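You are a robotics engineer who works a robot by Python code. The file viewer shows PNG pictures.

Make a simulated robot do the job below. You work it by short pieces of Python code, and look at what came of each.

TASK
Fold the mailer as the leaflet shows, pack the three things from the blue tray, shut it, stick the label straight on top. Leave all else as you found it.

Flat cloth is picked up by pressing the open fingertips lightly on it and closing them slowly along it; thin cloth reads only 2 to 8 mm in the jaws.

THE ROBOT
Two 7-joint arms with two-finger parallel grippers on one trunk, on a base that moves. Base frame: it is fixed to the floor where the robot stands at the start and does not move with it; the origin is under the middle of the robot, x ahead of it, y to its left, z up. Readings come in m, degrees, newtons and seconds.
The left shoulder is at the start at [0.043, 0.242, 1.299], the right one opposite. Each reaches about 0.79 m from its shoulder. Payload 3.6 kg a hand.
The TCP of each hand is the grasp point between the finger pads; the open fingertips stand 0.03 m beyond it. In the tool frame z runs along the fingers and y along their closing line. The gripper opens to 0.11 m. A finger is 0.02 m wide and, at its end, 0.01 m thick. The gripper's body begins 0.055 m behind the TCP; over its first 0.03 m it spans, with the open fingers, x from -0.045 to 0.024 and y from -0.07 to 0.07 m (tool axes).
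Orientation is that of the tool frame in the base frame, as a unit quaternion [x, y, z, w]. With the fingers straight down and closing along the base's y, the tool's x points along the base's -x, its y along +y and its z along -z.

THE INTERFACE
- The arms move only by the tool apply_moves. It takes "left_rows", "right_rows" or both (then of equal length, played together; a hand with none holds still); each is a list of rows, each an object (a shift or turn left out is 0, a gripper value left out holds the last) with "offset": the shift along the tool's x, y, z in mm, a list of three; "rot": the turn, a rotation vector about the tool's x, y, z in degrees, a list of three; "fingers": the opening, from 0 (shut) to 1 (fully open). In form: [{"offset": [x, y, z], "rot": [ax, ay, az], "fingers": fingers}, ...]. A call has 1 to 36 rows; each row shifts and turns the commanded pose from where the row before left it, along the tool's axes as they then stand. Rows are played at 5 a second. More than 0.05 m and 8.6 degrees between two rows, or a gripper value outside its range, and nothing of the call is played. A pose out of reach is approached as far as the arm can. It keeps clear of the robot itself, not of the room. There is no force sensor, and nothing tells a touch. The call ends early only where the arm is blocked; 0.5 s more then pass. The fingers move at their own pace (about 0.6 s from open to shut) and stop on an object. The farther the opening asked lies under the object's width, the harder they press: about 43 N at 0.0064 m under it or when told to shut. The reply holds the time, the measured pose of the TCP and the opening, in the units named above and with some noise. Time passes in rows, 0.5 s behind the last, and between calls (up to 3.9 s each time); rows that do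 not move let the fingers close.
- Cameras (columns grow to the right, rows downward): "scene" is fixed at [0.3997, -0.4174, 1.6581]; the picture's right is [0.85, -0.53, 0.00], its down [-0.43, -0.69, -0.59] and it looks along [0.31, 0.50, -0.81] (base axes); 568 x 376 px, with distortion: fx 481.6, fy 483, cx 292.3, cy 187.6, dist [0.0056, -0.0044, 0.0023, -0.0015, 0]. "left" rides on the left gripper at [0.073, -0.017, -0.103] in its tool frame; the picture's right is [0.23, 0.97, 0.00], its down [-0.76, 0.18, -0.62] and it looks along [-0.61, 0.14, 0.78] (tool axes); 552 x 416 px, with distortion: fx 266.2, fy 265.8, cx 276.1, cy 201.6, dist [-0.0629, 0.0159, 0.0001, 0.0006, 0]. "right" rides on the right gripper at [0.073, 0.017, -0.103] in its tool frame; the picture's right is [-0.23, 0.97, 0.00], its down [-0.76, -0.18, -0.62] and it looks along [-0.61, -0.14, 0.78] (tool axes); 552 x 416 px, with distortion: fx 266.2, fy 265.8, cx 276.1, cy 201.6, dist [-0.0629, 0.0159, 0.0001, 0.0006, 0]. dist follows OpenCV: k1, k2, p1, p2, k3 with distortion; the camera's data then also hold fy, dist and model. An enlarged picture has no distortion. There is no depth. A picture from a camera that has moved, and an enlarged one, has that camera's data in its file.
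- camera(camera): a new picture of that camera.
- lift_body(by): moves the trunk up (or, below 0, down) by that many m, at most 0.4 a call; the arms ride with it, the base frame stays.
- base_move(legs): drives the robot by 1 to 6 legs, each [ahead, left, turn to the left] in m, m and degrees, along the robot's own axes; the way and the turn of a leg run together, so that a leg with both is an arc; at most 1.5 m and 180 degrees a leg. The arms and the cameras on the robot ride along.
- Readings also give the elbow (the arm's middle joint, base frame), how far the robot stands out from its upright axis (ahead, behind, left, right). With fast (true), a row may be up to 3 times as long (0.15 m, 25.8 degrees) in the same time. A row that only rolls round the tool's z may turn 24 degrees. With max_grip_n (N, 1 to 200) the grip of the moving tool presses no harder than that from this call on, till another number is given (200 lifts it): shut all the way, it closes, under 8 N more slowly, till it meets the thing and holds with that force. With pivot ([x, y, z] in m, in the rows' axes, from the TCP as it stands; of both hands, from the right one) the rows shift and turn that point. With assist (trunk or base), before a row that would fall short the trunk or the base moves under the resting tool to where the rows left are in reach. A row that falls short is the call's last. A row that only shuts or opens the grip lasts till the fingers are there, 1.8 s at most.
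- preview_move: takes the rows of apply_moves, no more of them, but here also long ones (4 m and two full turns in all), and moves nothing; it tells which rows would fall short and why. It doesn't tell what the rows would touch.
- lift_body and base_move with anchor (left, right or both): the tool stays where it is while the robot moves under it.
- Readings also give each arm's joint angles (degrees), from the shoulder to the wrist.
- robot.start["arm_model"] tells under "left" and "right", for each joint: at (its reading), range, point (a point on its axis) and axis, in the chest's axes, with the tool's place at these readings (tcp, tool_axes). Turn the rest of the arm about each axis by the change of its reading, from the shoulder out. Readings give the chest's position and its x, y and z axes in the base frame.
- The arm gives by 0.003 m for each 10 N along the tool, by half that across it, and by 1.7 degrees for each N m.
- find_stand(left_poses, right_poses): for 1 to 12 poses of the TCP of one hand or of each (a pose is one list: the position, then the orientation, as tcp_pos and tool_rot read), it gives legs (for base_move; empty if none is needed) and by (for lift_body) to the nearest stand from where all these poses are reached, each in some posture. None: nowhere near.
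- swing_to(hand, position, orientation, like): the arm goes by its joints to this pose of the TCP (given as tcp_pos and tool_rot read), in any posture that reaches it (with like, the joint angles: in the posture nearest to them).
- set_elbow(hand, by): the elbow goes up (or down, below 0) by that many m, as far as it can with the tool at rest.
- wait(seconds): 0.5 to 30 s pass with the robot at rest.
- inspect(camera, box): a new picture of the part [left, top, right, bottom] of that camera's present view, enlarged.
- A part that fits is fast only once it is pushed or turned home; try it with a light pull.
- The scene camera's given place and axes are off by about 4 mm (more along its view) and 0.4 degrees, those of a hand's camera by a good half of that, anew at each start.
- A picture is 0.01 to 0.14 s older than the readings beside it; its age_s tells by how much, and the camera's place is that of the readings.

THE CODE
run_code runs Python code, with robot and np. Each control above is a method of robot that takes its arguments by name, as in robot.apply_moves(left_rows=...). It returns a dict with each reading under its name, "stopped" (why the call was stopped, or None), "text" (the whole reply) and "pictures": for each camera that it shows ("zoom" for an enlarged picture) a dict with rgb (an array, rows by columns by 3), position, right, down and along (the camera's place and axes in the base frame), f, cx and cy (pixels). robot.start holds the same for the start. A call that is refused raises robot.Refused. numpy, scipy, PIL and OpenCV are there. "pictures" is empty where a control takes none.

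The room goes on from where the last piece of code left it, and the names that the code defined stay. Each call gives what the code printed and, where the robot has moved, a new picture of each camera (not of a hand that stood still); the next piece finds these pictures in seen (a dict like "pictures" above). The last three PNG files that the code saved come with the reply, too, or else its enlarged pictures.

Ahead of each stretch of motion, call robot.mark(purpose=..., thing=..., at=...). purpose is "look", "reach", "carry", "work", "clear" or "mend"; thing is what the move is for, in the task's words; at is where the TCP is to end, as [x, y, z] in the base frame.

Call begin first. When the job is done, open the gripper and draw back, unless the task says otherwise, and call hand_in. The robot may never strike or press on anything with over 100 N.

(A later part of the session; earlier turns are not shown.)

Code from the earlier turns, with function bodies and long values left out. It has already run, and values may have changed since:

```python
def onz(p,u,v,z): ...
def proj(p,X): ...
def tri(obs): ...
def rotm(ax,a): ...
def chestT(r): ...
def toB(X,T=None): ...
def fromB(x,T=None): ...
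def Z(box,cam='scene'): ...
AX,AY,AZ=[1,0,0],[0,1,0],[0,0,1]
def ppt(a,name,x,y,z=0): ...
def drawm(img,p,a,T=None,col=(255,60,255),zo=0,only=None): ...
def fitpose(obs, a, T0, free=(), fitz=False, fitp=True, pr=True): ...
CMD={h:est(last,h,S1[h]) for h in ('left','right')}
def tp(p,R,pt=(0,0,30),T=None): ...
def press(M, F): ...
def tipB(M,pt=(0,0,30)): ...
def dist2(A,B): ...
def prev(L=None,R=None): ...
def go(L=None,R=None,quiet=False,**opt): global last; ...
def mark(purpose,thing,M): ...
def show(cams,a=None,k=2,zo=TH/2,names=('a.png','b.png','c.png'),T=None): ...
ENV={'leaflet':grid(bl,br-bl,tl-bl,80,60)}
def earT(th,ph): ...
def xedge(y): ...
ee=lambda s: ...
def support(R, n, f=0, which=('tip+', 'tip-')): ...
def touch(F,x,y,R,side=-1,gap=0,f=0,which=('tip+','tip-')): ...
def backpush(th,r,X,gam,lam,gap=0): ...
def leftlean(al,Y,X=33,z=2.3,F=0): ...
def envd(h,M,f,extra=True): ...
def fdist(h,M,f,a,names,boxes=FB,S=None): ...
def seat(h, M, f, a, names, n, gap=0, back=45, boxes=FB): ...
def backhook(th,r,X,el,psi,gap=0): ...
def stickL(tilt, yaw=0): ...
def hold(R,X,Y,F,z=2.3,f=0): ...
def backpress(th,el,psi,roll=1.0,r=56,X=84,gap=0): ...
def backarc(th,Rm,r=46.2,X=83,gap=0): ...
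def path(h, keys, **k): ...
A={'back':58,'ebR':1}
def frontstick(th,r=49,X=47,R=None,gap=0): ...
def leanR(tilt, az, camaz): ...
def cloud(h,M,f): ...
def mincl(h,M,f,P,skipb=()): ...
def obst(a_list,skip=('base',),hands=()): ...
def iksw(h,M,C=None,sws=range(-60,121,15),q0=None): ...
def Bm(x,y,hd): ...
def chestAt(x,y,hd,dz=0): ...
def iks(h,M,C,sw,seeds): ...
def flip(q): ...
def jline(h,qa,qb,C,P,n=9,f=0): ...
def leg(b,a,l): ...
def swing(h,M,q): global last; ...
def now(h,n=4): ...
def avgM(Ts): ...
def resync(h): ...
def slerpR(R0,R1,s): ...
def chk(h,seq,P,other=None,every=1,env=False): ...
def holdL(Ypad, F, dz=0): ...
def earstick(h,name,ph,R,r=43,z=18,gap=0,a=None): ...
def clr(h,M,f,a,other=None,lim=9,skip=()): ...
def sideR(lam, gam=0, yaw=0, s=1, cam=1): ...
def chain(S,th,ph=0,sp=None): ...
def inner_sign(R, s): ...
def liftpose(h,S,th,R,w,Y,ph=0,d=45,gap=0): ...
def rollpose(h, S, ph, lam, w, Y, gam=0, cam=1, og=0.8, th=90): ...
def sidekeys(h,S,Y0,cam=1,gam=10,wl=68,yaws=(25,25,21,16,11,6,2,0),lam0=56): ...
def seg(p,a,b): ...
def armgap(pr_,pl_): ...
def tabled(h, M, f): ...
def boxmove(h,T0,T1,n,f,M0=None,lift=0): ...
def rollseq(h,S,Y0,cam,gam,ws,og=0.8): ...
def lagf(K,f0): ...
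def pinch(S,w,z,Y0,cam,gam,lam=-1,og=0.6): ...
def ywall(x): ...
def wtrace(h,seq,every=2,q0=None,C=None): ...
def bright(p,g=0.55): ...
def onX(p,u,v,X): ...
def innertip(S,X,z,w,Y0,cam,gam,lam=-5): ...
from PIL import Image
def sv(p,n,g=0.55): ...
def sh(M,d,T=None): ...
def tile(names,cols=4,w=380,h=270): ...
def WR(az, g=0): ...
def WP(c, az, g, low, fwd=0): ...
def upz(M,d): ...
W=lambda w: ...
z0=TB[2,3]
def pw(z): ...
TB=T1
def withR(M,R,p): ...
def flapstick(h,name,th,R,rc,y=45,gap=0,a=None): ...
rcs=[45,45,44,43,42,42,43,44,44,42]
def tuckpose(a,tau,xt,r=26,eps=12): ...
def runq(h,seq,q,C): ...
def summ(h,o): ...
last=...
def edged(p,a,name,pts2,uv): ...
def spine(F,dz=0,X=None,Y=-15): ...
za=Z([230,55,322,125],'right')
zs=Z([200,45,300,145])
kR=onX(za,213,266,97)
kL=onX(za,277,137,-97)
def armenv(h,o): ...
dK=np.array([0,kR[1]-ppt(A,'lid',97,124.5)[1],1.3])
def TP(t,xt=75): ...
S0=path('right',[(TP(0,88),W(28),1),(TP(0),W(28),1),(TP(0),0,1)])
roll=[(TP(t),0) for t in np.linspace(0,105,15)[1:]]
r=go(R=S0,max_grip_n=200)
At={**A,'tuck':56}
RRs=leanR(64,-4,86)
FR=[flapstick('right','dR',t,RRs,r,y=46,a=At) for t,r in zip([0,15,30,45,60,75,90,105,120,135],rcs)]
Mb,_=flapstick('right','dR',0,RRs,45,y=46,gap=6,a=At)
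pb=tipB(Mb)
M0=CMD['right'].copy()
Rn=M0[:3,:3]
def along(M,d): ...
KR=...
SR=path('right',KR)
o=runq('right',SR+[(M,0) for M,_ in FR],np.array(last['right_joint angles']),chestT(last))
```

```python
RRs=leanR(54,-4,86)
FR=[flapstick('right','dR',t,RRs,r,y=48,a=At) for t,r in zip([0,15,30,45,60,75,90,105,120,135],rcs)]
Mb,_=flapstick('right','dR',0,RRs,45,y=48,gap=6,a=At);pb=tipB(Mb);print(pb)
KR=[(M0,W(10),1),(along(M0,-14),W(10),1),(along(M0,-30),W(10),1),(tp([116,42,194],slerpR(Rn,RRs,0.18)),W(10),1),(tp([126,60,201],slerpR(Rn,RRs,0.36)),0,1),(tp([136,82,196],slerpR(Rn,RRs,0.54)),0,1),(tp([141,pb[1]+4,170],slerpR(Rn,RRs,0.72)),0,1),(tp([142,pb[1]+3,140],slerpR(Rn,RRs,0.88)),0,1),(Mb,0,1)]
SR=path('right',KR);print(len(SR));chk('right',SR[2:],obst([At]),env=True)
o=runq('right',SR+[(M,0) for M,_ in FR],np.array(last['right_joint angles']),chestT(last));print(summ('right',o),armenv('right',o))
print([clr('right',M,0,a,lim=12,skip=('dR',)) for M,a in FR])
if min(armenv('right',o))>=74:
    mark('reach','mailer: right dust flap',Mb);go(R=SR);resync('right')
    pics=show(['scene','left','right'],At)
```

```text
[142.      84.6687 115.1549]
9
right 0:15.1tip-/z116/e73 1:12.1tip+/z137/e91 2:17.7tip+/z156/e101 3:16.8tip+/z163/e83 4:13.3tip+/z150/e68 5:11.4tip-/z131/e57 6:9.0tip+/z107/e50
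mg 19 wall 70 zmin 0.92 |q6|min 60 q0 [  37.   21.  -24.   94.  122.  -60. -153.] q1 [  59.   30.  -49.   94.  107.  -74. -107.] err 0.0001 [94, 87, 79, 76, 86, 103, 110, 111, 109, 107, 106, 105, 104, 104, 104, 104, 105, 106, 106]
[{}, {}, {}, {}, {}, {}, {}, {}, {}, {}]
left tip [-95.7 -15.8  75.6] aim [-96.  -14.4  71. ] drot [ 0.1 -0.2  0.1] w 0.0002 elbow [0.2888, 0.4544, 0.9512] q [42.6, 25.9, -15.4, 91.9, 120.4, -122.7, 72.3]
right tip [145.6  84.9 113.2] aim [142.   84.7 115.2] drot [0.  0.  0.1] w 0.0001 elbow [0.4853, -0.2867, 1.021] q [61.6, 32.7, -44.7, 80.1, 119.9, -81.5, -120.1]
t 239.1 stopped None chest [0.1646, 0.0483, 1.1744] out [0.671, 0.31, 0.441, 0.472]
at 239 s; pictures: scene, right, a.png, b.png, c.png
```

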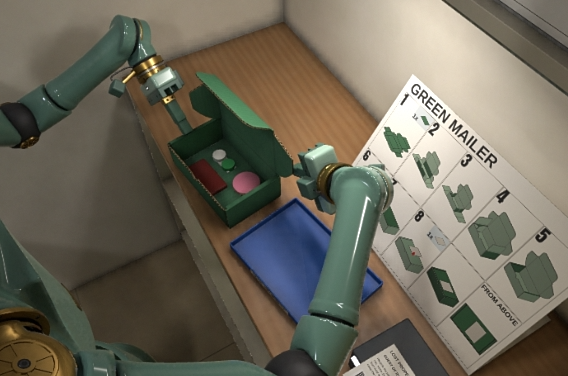

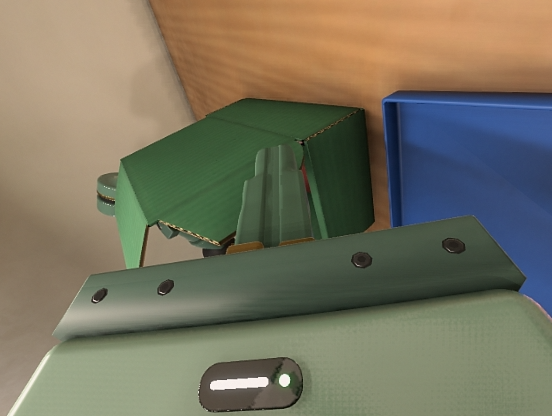

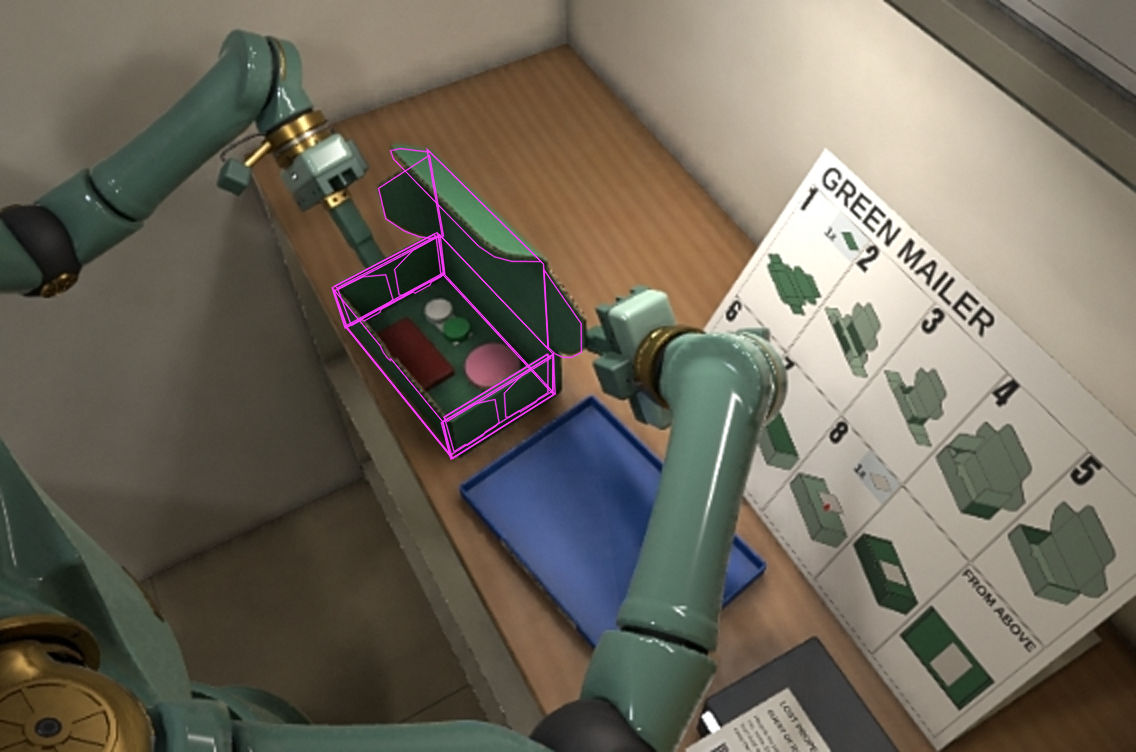

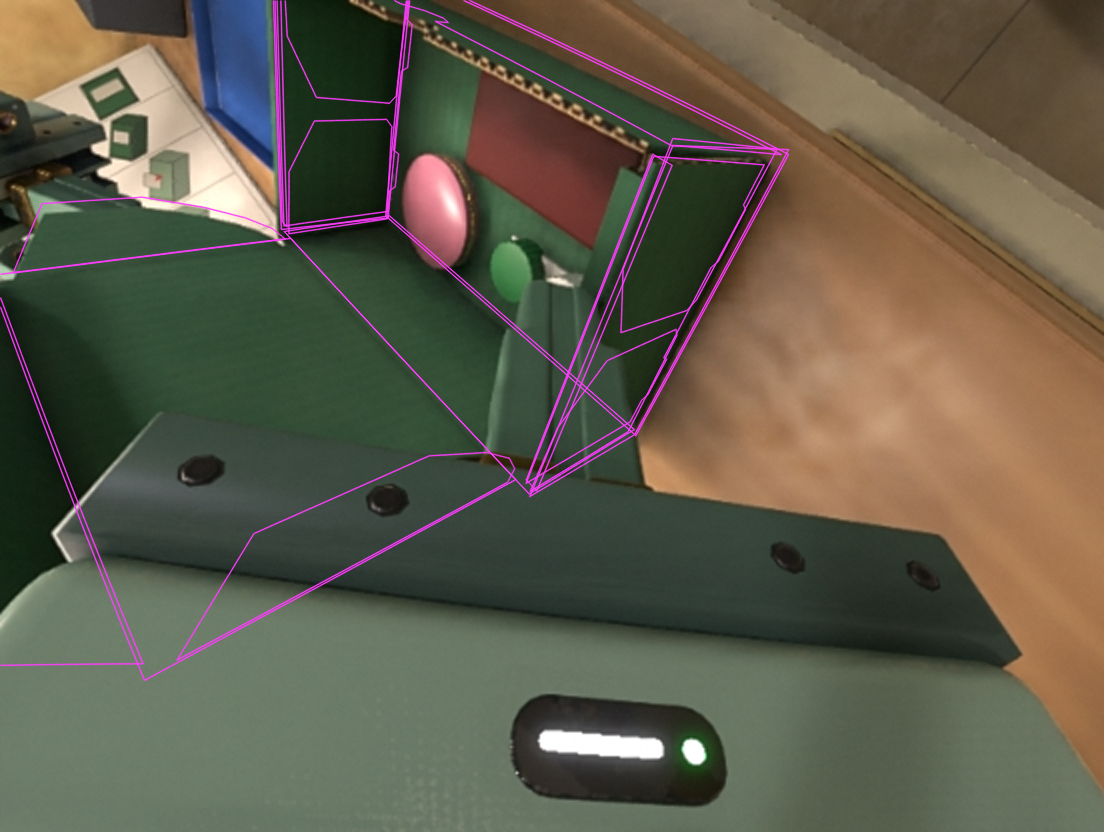

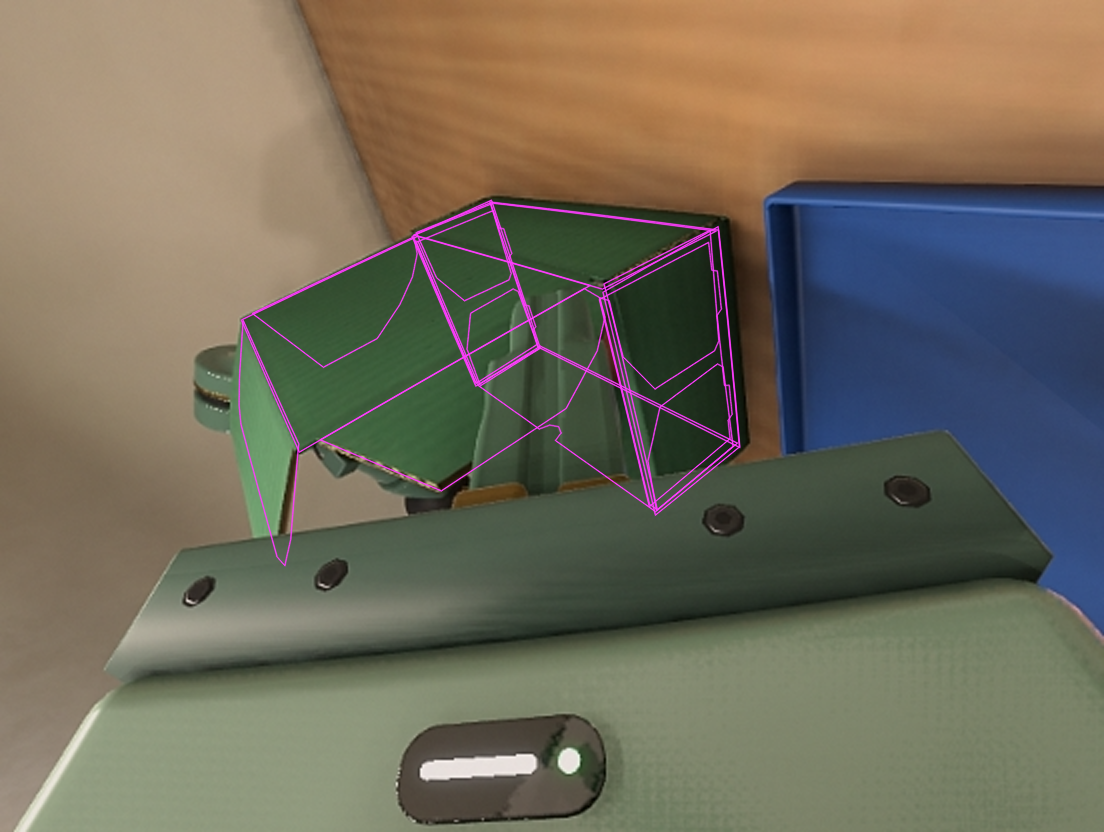

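```python
ps2,pl2,pr2=pics
zb=Z([270,60,400,200],'left');sv(zb,'a.png',0.6)
zs=Z([155,80,235,170]);sv(zs,'b.png',0.6)
zr=Z([100,85,390,290],'right');sv(zr,'c.png',0.6)
```

```text
at 239 s; pictures: a.png, b.png, c.png
```

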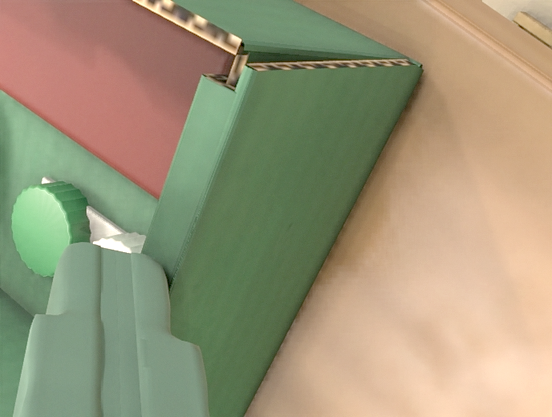

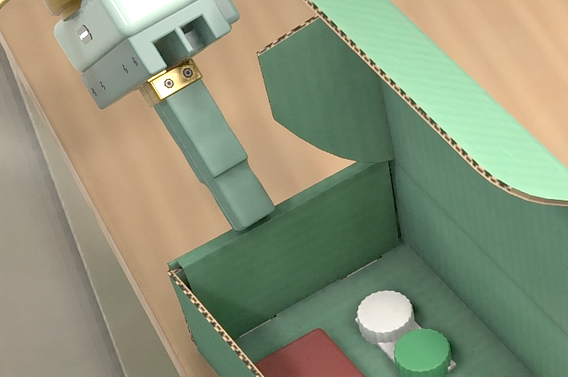

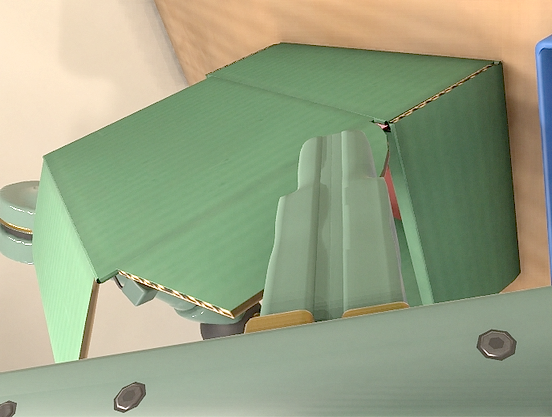

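```python
obs=[(zb,422,68,'oL',0,-64.5,-1.0),(zb,241,47,'front',-105,-65.5,0),(zr,501,64,'oR',0,64.5,-1.0),(zr,386,124,'back',105,66,0),(zr,99,280,'lid',97,124.5,0),(zr,45,157,'lid',-97,124.5,0),(zr,208,76,'back',-105,66,0),(zr,521,273,'oR',0,-64.5,-1.0),(zr,234,315,'dR',57,97,0),(zs,259,54,'dL',-57,97,0),(zs,273,118,'dL',-57,55,0),(zs,170,272,'front',-105,-65.5,0)]
T1,a1=fitpose(obs,{**A,'tuck':52},TB,free=['back','lid','dL','dR','front'])
print([toB(onz(zb,u,v,z0+0.069),T1).round(1) for u,v in [(203,75),(142,250),(240,90),(172,280)]])
Ml=now('left');print(toB(Ml[:3,3]+Ml[:3,:3]@support(Ml[:3,:3],np.array([0,0,-1.]))/1000,T1))
```

```text
d [ 5.39 -4.02  0.24 -0.  ] C [0.6132 0.1921 0.8303] ang 6.24 {'back': np.float64(90.7), 'lid': np.float64(0.2), 'dL': np.float64(73.2), 'dR': np.float64(0.2), 'front': np.float64(87.5)} res [ 0.8 -1.1  0.7 -0.8  0.2 -1.5  0.7  0.2  0.1  1.  -1.4 -0.  -0.  -0.1
 -1.1  0.   0.2 -0.1 -0.4  0.2  0.5 -0.2  1.1 -0.2]
[array([-101.,  -60.,   69.]), array([-101.2,  -26.4,   69. ]), array([-108.8,  -60.9,   69. ]), array([-110. ,  -25.2,   69. ])]
[-107.5897  -18.9148   68.6296]
at 239 s; pictures: none, as the robot has not moved
```

```python
TB=T1;A.update(back=90.5,lid=0.4,dL=76.0,dR=0.5,front=87.8,tuck=52.0)
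zs2=Z([180,65,240,125]);sv(zs2,'a.png',0.6)
ims=[drawm(bright(zs2,0.6).copy(),zs2,{**A,'dL':t},zo=0) for t in (72,80)]
Image.fromarray(np.hstack(ims)).save('b.png')
for t in (70,73,76,79,82):
    a={**A,'dL':t};U=[proj(zs,fromB(ppt(a,'dL',x,y)))[0] for x,y in [(0,117),(-57,97),(-57,55),(-41,30)]];print(t,np.round(U[0]),np.round(U[1]-U[0],1),np.round(U[2]-U[0],1))
```

```text
70 [368.  -9.] [-110.8   58.5] [-94.9 121.6]
73 [368.  -9.] [-109.5   62.6] [-93.6 125.7]
76 [368.  -9.] [-107.8   66.6] [-91.9 129.6]
79 [368.  -9.] [-105.8   70.6] [-89.9 133.6]
82 [368.  -9.] [-103.5   74.4] [-87.7 137.4]
at 239 s; pictures: a.png, b.png
```

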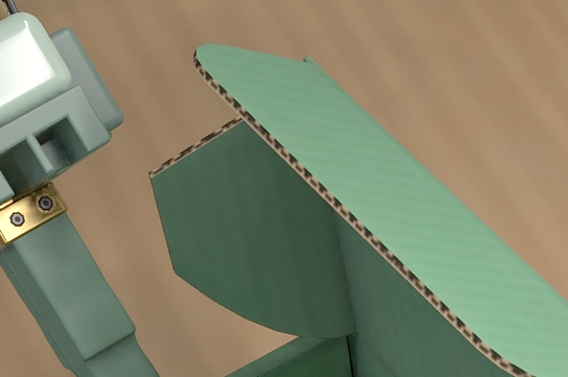

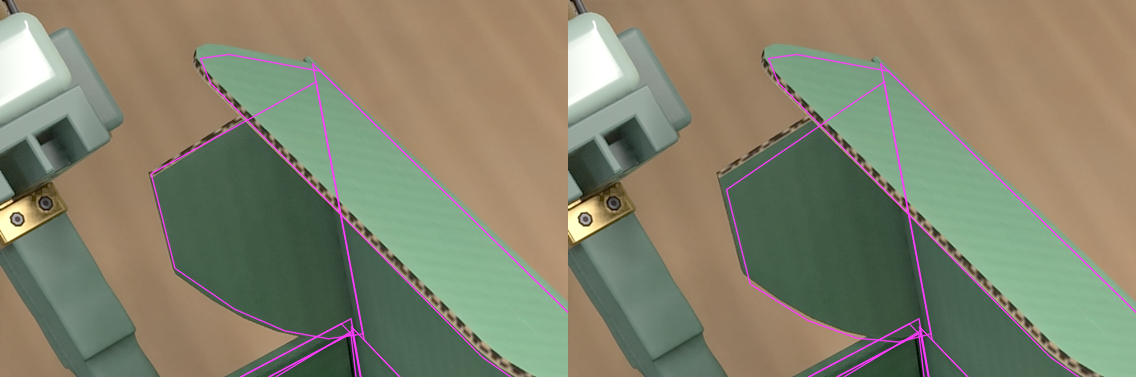

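```python
A['dL']=77.0
thR=[0,15,30,45,60,75,90,105,120,135,148,160];rcR=[45,45,44,43,42,42,43,44,44,43,43,44]
leans=[54,54,54,54,55,57,59,61,63,65,66,66]
FR=[flapstick('right','dR',t,leanR(l,-4,86),r,y=46) for t,r,l in zip(thR,rcR,leans)]
for t,(M,a) in zip(thR,FR): print(t,tipB(M).round(1),clr('right',M,0,a,lim=14,skip=('dR',)))
o=runq('right',[(M,0) for M,_ in FR],np.array(last['right_joint angles']),chestT(last));print(summ('right',o),armenv('right',o))
SR=path('right',[(M,0,1) for M,_ in FR[:5]])
SL=[(press(CMD['left'],[0,0,-7]),0)]
mark('work','mailer: right dust flap',FR[-1][0]);go(L=SL,R=SR)
pics=show(['scene','left','right'],{**A,'dR':60})
```

```text
0 [142.   74.7 113.3] {}
15 [143.4  61.9 113.1] {}
30 [141.  51. 113.] {}
45 [135.9  40.8 112.8] {}
60 [126.3  31.1 112.6] {}
75 [116.4  24.4 112.5] {}
90 [103.   19.7 112.5] {}
105 [ 92.6  18.3 112.4] {}
120 [ 81.5  20.9 112.5] {}
135 [ 72.8  26.1 112.6] {}
148 [ 66.5  30.4 112.6] {}
160 [ 59.3  37.7 112.7] {'tip-|lid': 13.5}
mg 44 wall 68 zmin 0.97 |q6|min 67 q0 [  61.   33.  -45.   81.  120.  -81. -120.] q1 [  52.   27.  -43.   88.  113.  -68. -123.] err 0.0001 [107, 105, 104, 104, 101, 96, 91, 87, 84, 83, 83, 87]
left tip [-100.   -20.3   75.6] aim [-100.1  -18.9   69.4] drot [ 0.  -0.2  0. ] w 0.0002 elbow [0.2885, 0.4506, 0.9487] q [42.7, 25.9, -15.5, 91.8, 120.5, -122.7, 72.3]
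right tip [123.4  29.9 114.9] aim [126.3  31.1 112.6] drot [-0.  -0.4 -0.4] w 0.0001 elbow [0.4666, -0.3112, 1.0075] q [56.5, 36.6, -45.1, 94.7, 114.5, -75.9, -112.8]
t 240.6 stopped None chest [0.1645, 0.0484, 1.1744] out [0.624, 0.31, 0.44, 0.49]
at 241 s; pictures: scene, right, a.png, b.png, c.png
```

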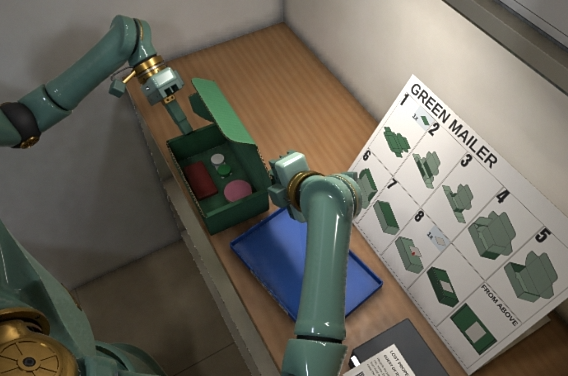

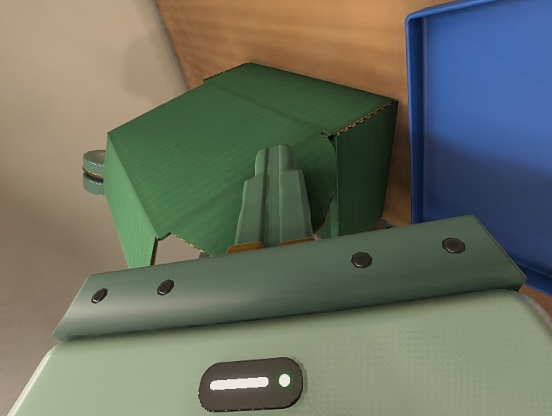

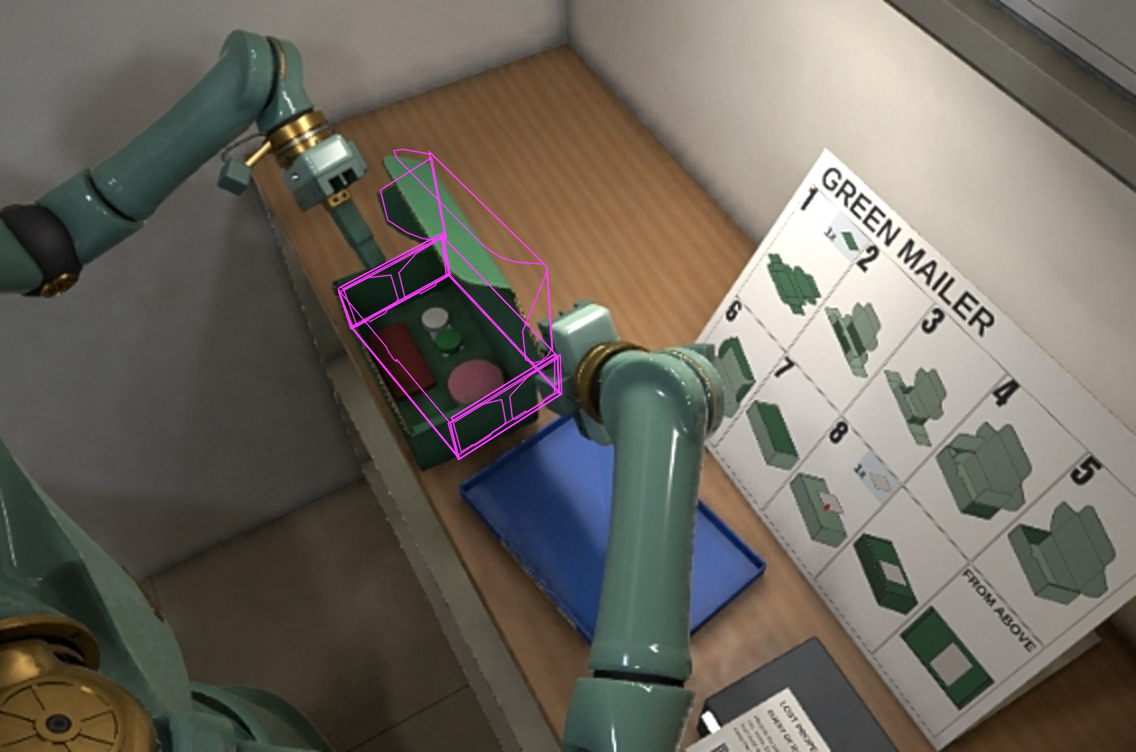

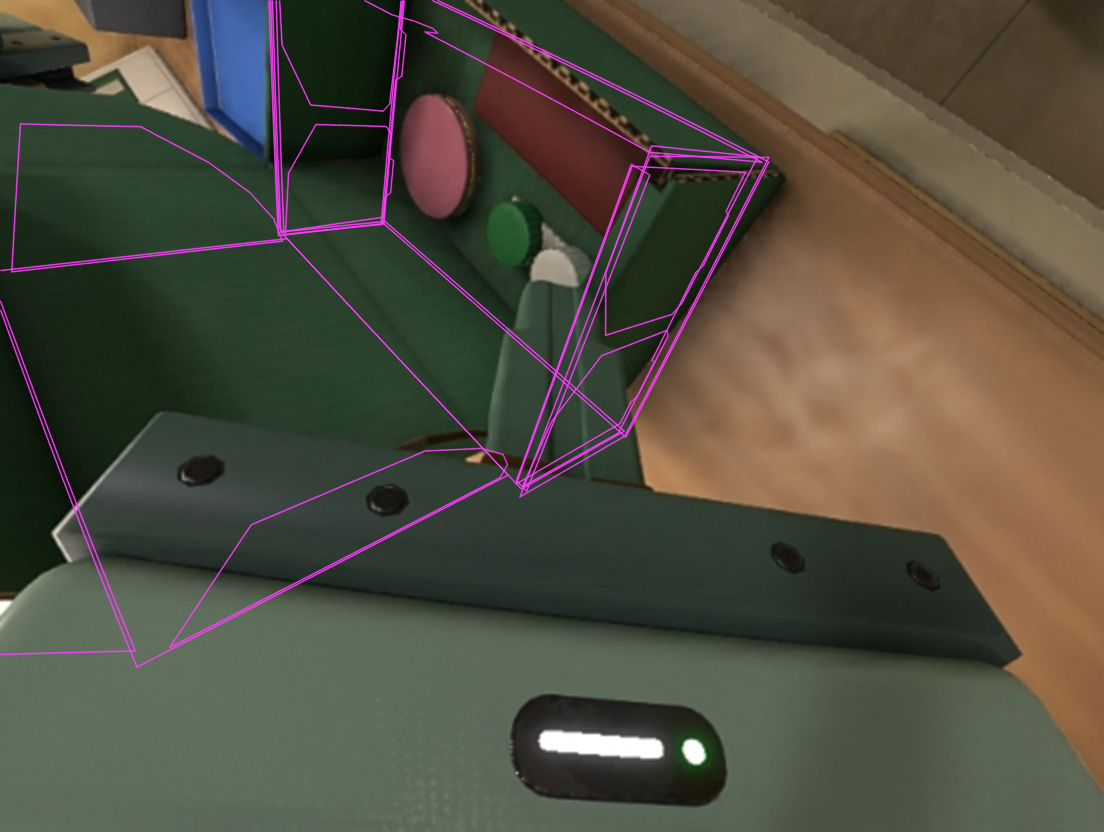

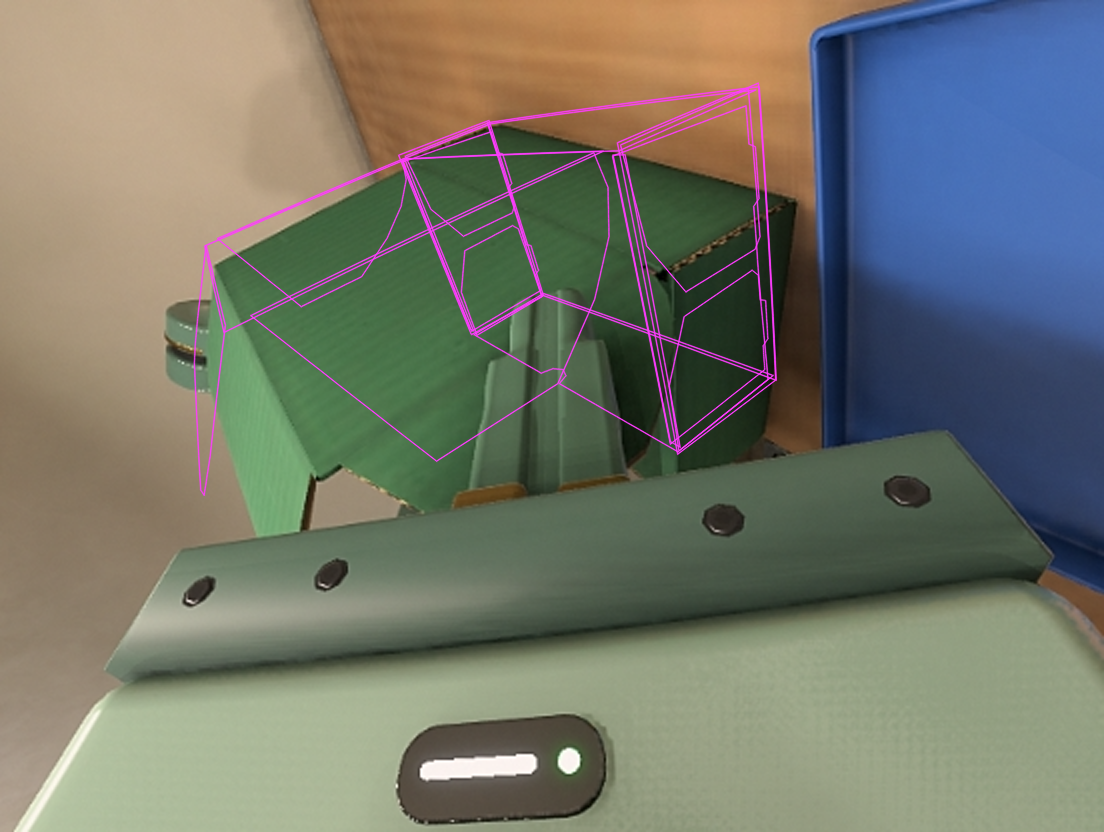

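```python
ps2,pl2,pr2=pics
zs=Z([155,65,300,245]);sv(zs,'a.png',0.6)
obs=[(pl2,787,177,'oL',0,-64.5,-1.0),(pl2,667,160,'front',-105,-65.5,0),(pr2,796,202,'oR',0,64.5,-1.0),(pr2,662,272,'back',105,66,0),(pr2,316,478,'lid',97,124.5,0),(pr2,215,268,'lid',-97,124.5,0),(pr2,500,125,'back',-105,0,0),(ps2,422,469,'oR',0,-64.5,-1.0),(ps2,334,285,'front',-105,-65.5,0)]
T1,a1=fitpose(obs,A,TB,free=['back','lid'])
TBold=TB.copy();TB=T1;A.update(back=float(a1['back']),lid=float(a1['lid']))
Mr=now('right');print(tipB(Mr),[(t,round(fdist('right',Mr,0,{**A,'dR':t},['dR']),1)) for t in (0,5,10,15,20,25,30,35)])
print([fromB([x,y,0]).round(3) for x,y in [(108,-65),(-108,-65),(108,65),(-108,65)]],xedge(0.09))
Ml=now('left');print(toB(Ml[:3,3]+Ml[:3,:3]@support(Ml[:3,:3],np.array([0,0,-1.]))/1000))
Image.fromarray(drawm(bright(zs,0.6).copy(),zs,{**A,'dR':15},zo=1.15)).save('b.png')
Image.fromarray(drawm(bright(pr2,0.6).copy(),pr2,{**A,'dR':15},zo=1.15)).save('c.png')
```

```text
d [-18.77  -4.03 -10.19   0.  ] C [0.5944 0.1881 0.8303] ang -3.94 {'back': np.float64(92.4), 'lid': np.float64(1.3)} res [ 1.5 -0.5  2.2  0.9  0.  -2.4  0.6  0.   1.3 -0.4  0.9 -1.2  0.8 -1.7
 -0.5  3.6 -0.   0.5]
[110.5873  70.0036 115.2803] [(0, np.float64(0.9)), (5, np.float64(1.9)), (10, np.float64(2.7)), (15, np.float64(3.6)), (20, np.float64(4.4)), (25, np.float64(5.0)), (30, np.float64(5.4)), (35, np.float64(5.8))]
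[array([0.522, 0.085, 0.83 ]), array([0.537, 0.3  , 0.83 ]), array([0.652, 0.076, 0.83 ]), array([0.667, 0.291, 0.83 ])] 0.51397
[-107.604   -19.0365   68.4255]
at 241 s; pictures: a.png, b.png, c.png
```

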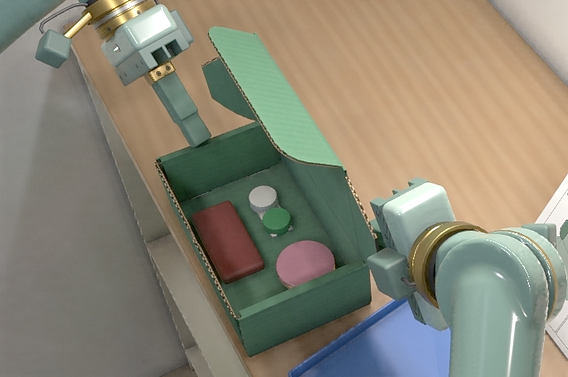

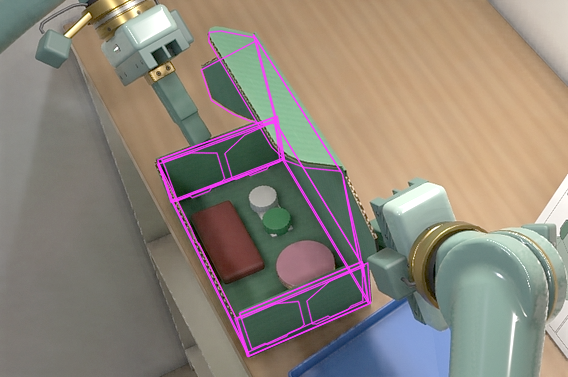

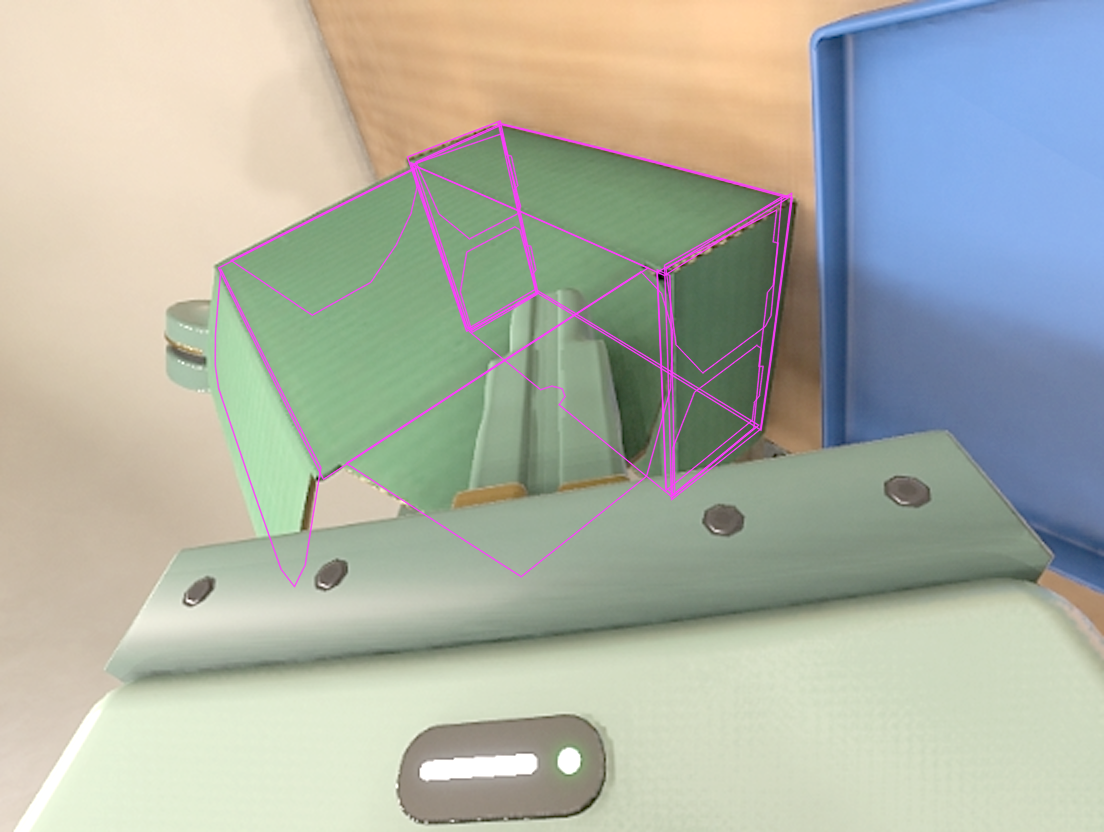

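```python
A.update(back=91.5,lid=1.0,dR=5.0)
RP=sideR(0,40,0,-1,-1);Rn=CMD['left'][:3,:3];print(dist2(CMD['left'],tp([-105,-15,32],RP)))
LP=tp([-105,-15,32],RP)
p0=tipB(CMD['left'])
KL=[(sh(CMD['left'],[0,0,9]),0,1),(tp([-102,-17,92],slerpR(Rn,RP,0.13)),0,1),(tp([-105,-16,90],slerpR(Rn,RP,0.87)),W(28),6),(tp([-105,-15,76],RP),W(28),1),(tp([-105,-15,46],RP),W(28),1),(LP,W(28),1)]
SL=path('left',KL);P=obst([A]);chk('left',SL,P,env=True);wtrace('left',SL,3)
print(clr('left',LP,W(28),A,lim=12))
thR=[5,18,32,46,60,75,90,105,120,135,148,160]
Mb,_=flapstick('right','dR',3,leanR(54,-4,86),47,y=48,gap=6)
Mr=CMD['right'];print(tipB(Mr),tipB(Mb))
SR=path('right',[(sh(Mr,[4,8,0]),0,1),(Mb,0,2)]);chk('right',SR,P,env=True)
o=runq('right',SR,np.array(last['right_joint angles']),chestT(last));print(summ('right',o),armenv('right',o))
```

```text
(np.float64(40.71585122705752), np.float64(57.28438686505705))
left 0:3.2tip+/z71/e102 1:15.9fin-/z85/e117 2:14.0tip+/z76/e135 3:15.3tip+/z77/e154 4:16.2tip+/z78/e175 5:17.0tip+/z80/e198 6:17.6tip+/z81/e222 7:18.1tip+/z82/e237 8:10.7tip-/z70/e231 9:10.5fin-/z40/e219 10:7.2fin-/z26/e215
0 [  43.   26.  -16.   92.  121. -123.   73.] wall w/e/g [137. 120. 134.] elb [0.29 0.45 0.95]  
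3 [  41.   26.  -17.  108.  104. -123.   74.] wall w/e/g [187. 122. 186.] elb [0.28 0.45 0.95]  
6 [  36.   23.  -20.  121.   81. -123.   70.] wall w/e/g [242. 141. 250.] elb [0.26 0.43 0.92]  
9 [  26.   23.  -26.  124.   51. -107.   56.] wall w/e/g [279. 156. 277.] elb [0.22 0.42 0.9 ]  
10 [  25.   23.  -27.  123.   49. -103.   54.] wall w/e/g [279. 156. 277.] elb [0.22 0.42 0.9 ]  
{'tip+|oL': 10.3, 'fin+|oL': 10.3, 'fin+|sL': 10.3, 'tip-|iL': 9.4, 'fin-|front': 6.1, 'fin-|sL': 9.4, 'fin-|iL': 9.4}
[113.5003  71.4272 112.6459] [144.8476  75.1066 115.7335]
right 0:10.2tip-/z104/e83 1:11.6tip-/z105/e84 2:8.9tip+/z108/e85
mg 40 wall 32 zmin 1.01 |q6|min 69 q0 [  57.   37.  -44.   92.  117.  -77. -116.] q1 [  52.   44.  -43.  104.  106.  -69. -104.] err 0.0000 [100, 105, 114]
at 241 s; pictures: none, as the robot has not moved
```

```python
resync('right');Mr=CMD['right']
SR=path('right',[(sh(Mr,[5,7,0]),0,1),(Mb,0,2)])
KL=[(sh(CMD['left'],[0,0,13]),0,1)]+KL[1:-2]+[(tp([-105,-15,58],RP),W(28),1)]
SL=path('left',KL)
mark('mend','mailer: firmer hold on its left wall',LP);go(L=SL,R=SR);resync('left');resync('right')
pics=show(['scene','left','right'],A)
```

```text
left tip [-104.5  -16.3   59.3] aim [-105.  -15.   58.] drot [ 0.1  0.3 -0.3] w 0.0279 elbow [0.2271, 0.4207, 0.9065] q [27.7, 23.1, -26.0, 125.3, 54.1, -110.5, 58.1]
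right tip [143.1  76.8 115.3] aim [144.8  75.1 115.7] drot [-0.2  0.2  0.2] w 0.0001 elbow [0.4463, -0.3448, 1.0094] q [52.3, 43.4, -43.0, 102.7, 107.2, -69.1, -104.9]
t 243.1 stopped None chest [0.1648, 0.0486, 1.1748] out [0.598, 0.31, 0.423, 0.521]
at 243 s; pictures: scene, right, left, a.png, b.png, c.png
```

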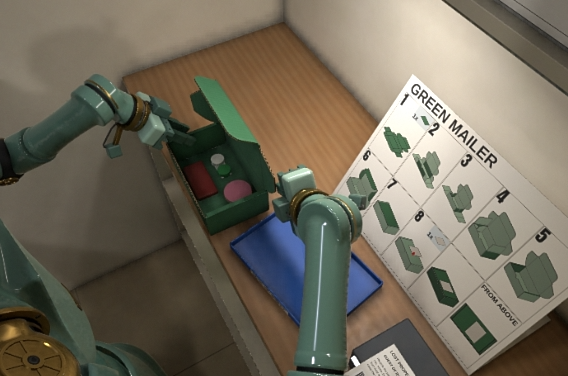

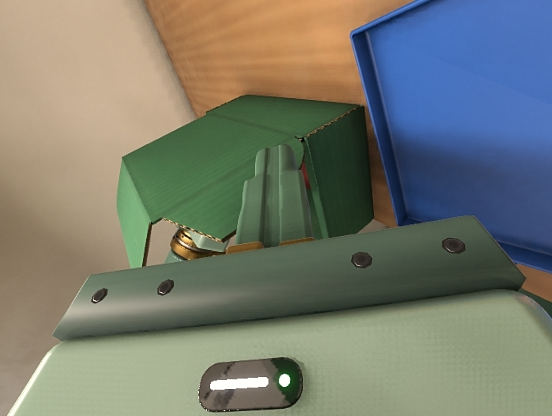

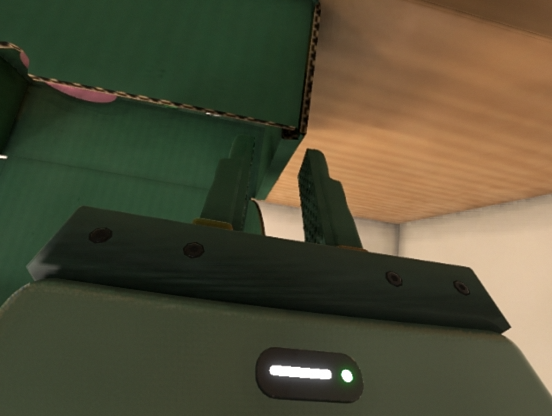

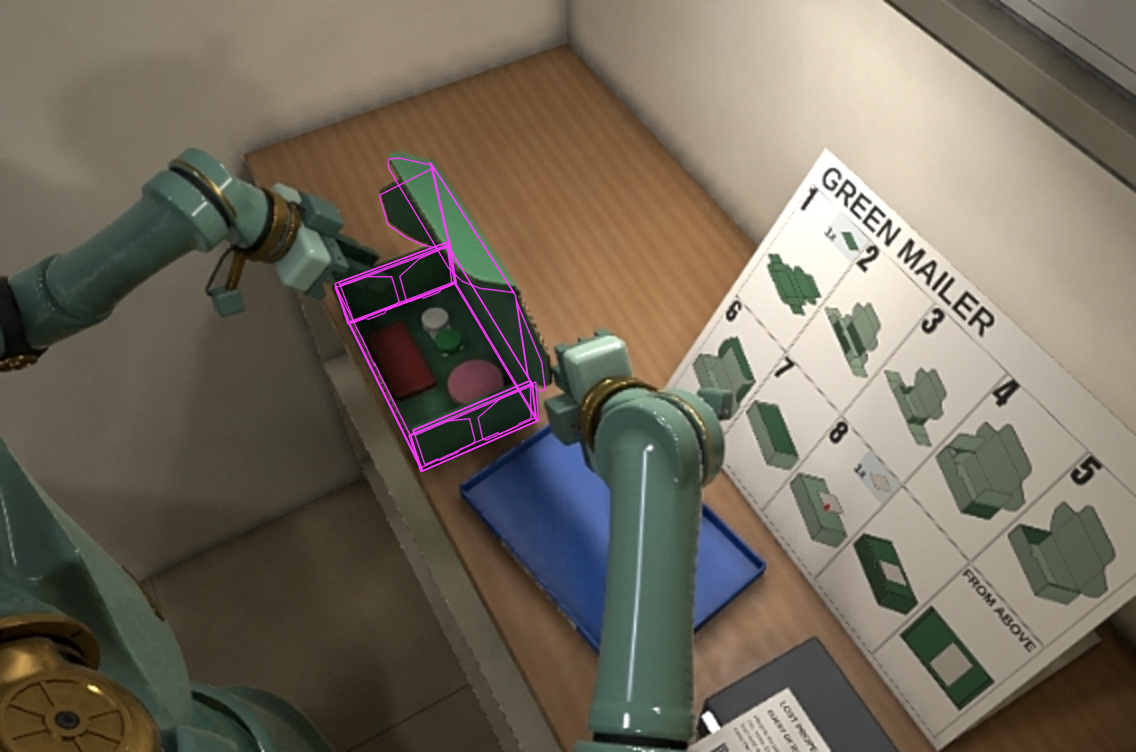

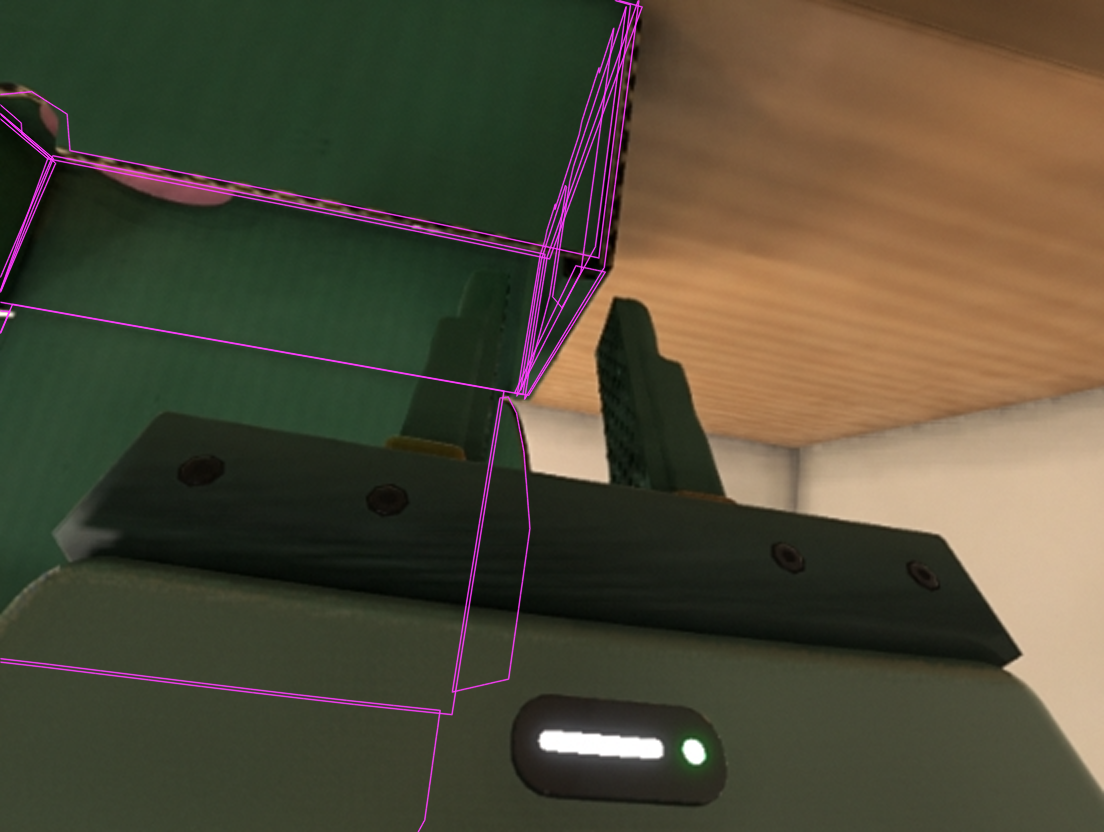

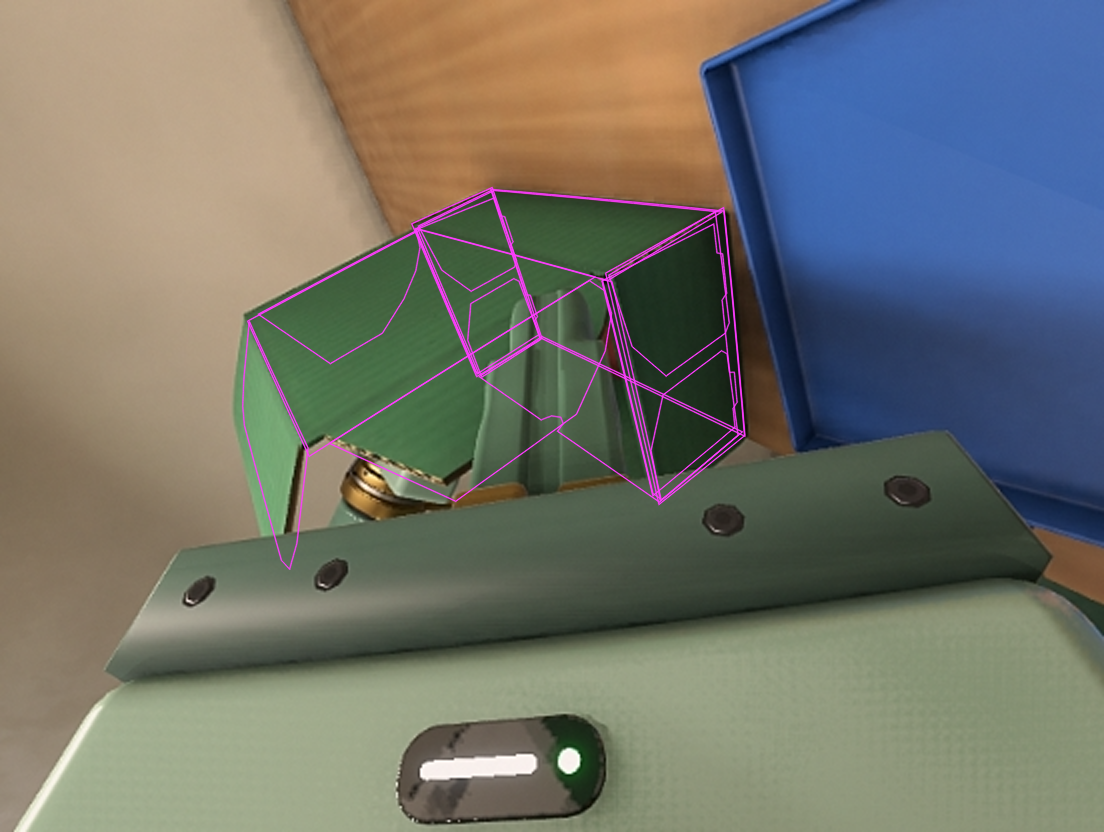

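```python
A.update(back=90.6,lid=0.5,dR=2.0)
LP=tp([-104.8,-14.5,34],RP)
SL=path('left',[(sh(LP,[0,0,5]),W(28),1),(LP,W(28),1),(LP,0,1)])
mark('reach','mailer: left wall',LP);r=go(L=SL,max_grip_n=200)
print(r['left_width'])
if 0.006<r['left_width']<0.012:
    piv=fromB([-104.8,-28,0]);TBa=TB.copy()
    def yawT(d):
        G=np.eye(4);G[:3,:3]=rotm(AZ,np.radians(d));G[:3,3]=piv-G[:3,:3]@piv;return G
    thR=[2,12,24,36,48,60,75,90,105,120,135,148,160];rcR=[47,47,46,45,44,43,43,43,44,44,43,43,44];leans=[54,54,54,54,55,56,58,60,62,64,65,66,66]
    FR=[flapstick('right','dR',t,leanR(l,-4,86),r_,y=47) for t,r_,l in zip(thR,rcR,leans)]
    ys=[0.7,1.7,2.8,3.8,4.6,5.0]
    LPd=sh(LP,[0,0,-1.2])
    SL=path('left',[(yawT(d)@LPd,0,1) for d in ys]);SR=path('right',[(yawT(d)@FR[i][0],0,1) for i,d in enumerate(ys)])
    print(len(SL),len(SR))
    mark('work','mailer: right dust flap',yawT(5)@FR[-1][0]);go(L=SL,R=SR)
    TB=yawT(5)@TBa
    pics=show(['scene','left','right'],{**A,'dR':60})
```

```text
left tip [-103.2  -13.8   34.4] aim [-104.8  -14.5   34. ] drot [ 0.  -0.4  0.1] w 0.0088 elbow [0.2179, 0.4199, 0.899] q [25.4, 23.5, -27.2, 122.6, 49.3, -103.6, 55.4]
right tip [143.1  76.6 114.7] aim [142.8  77.1 114.2] drot [-0.  -0.2  0. ] w 0.0001 elbow [0.4463, -0.3448, 1.0094] q [52.2, 43.4, -43.0, 102.7, 107.1, -69.1, -105.0]
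t 244.3 stopped None chest [0.1647, 0.0488, 1.1748] out [0.598, 0.31, 0.425, 0.521]
0.0088
6 6
left tip [-105.4  -15.3   34. ] aim [-106.   -14.6   32.8] drot [ 0.1 -0.1 -0.9] w 0.0088 elbow [0.2173, 0.4092, 0.893] q [24.8, 21.7, -27.4, 123.0, 46.3, -106.3, 59.2]
right tip [122.3  50.8 114. ] aim [120.7  49.8 113.5] drot [ 0.2 -0.5 -0. ] w 0.0001 elbow [0.4464, -0.3359, 1.0033] q [51.5, 41.5, -43.9, 104.6, 107.7, -69.2, -106.8]
t 245.9 stopped None chest [0.1647, 0.0488, 1.1748] out [0.589, 0.31, 0.415, 0.512]
at 246 s; pictures: scene, right, left, a.png, b.png, c.png
```

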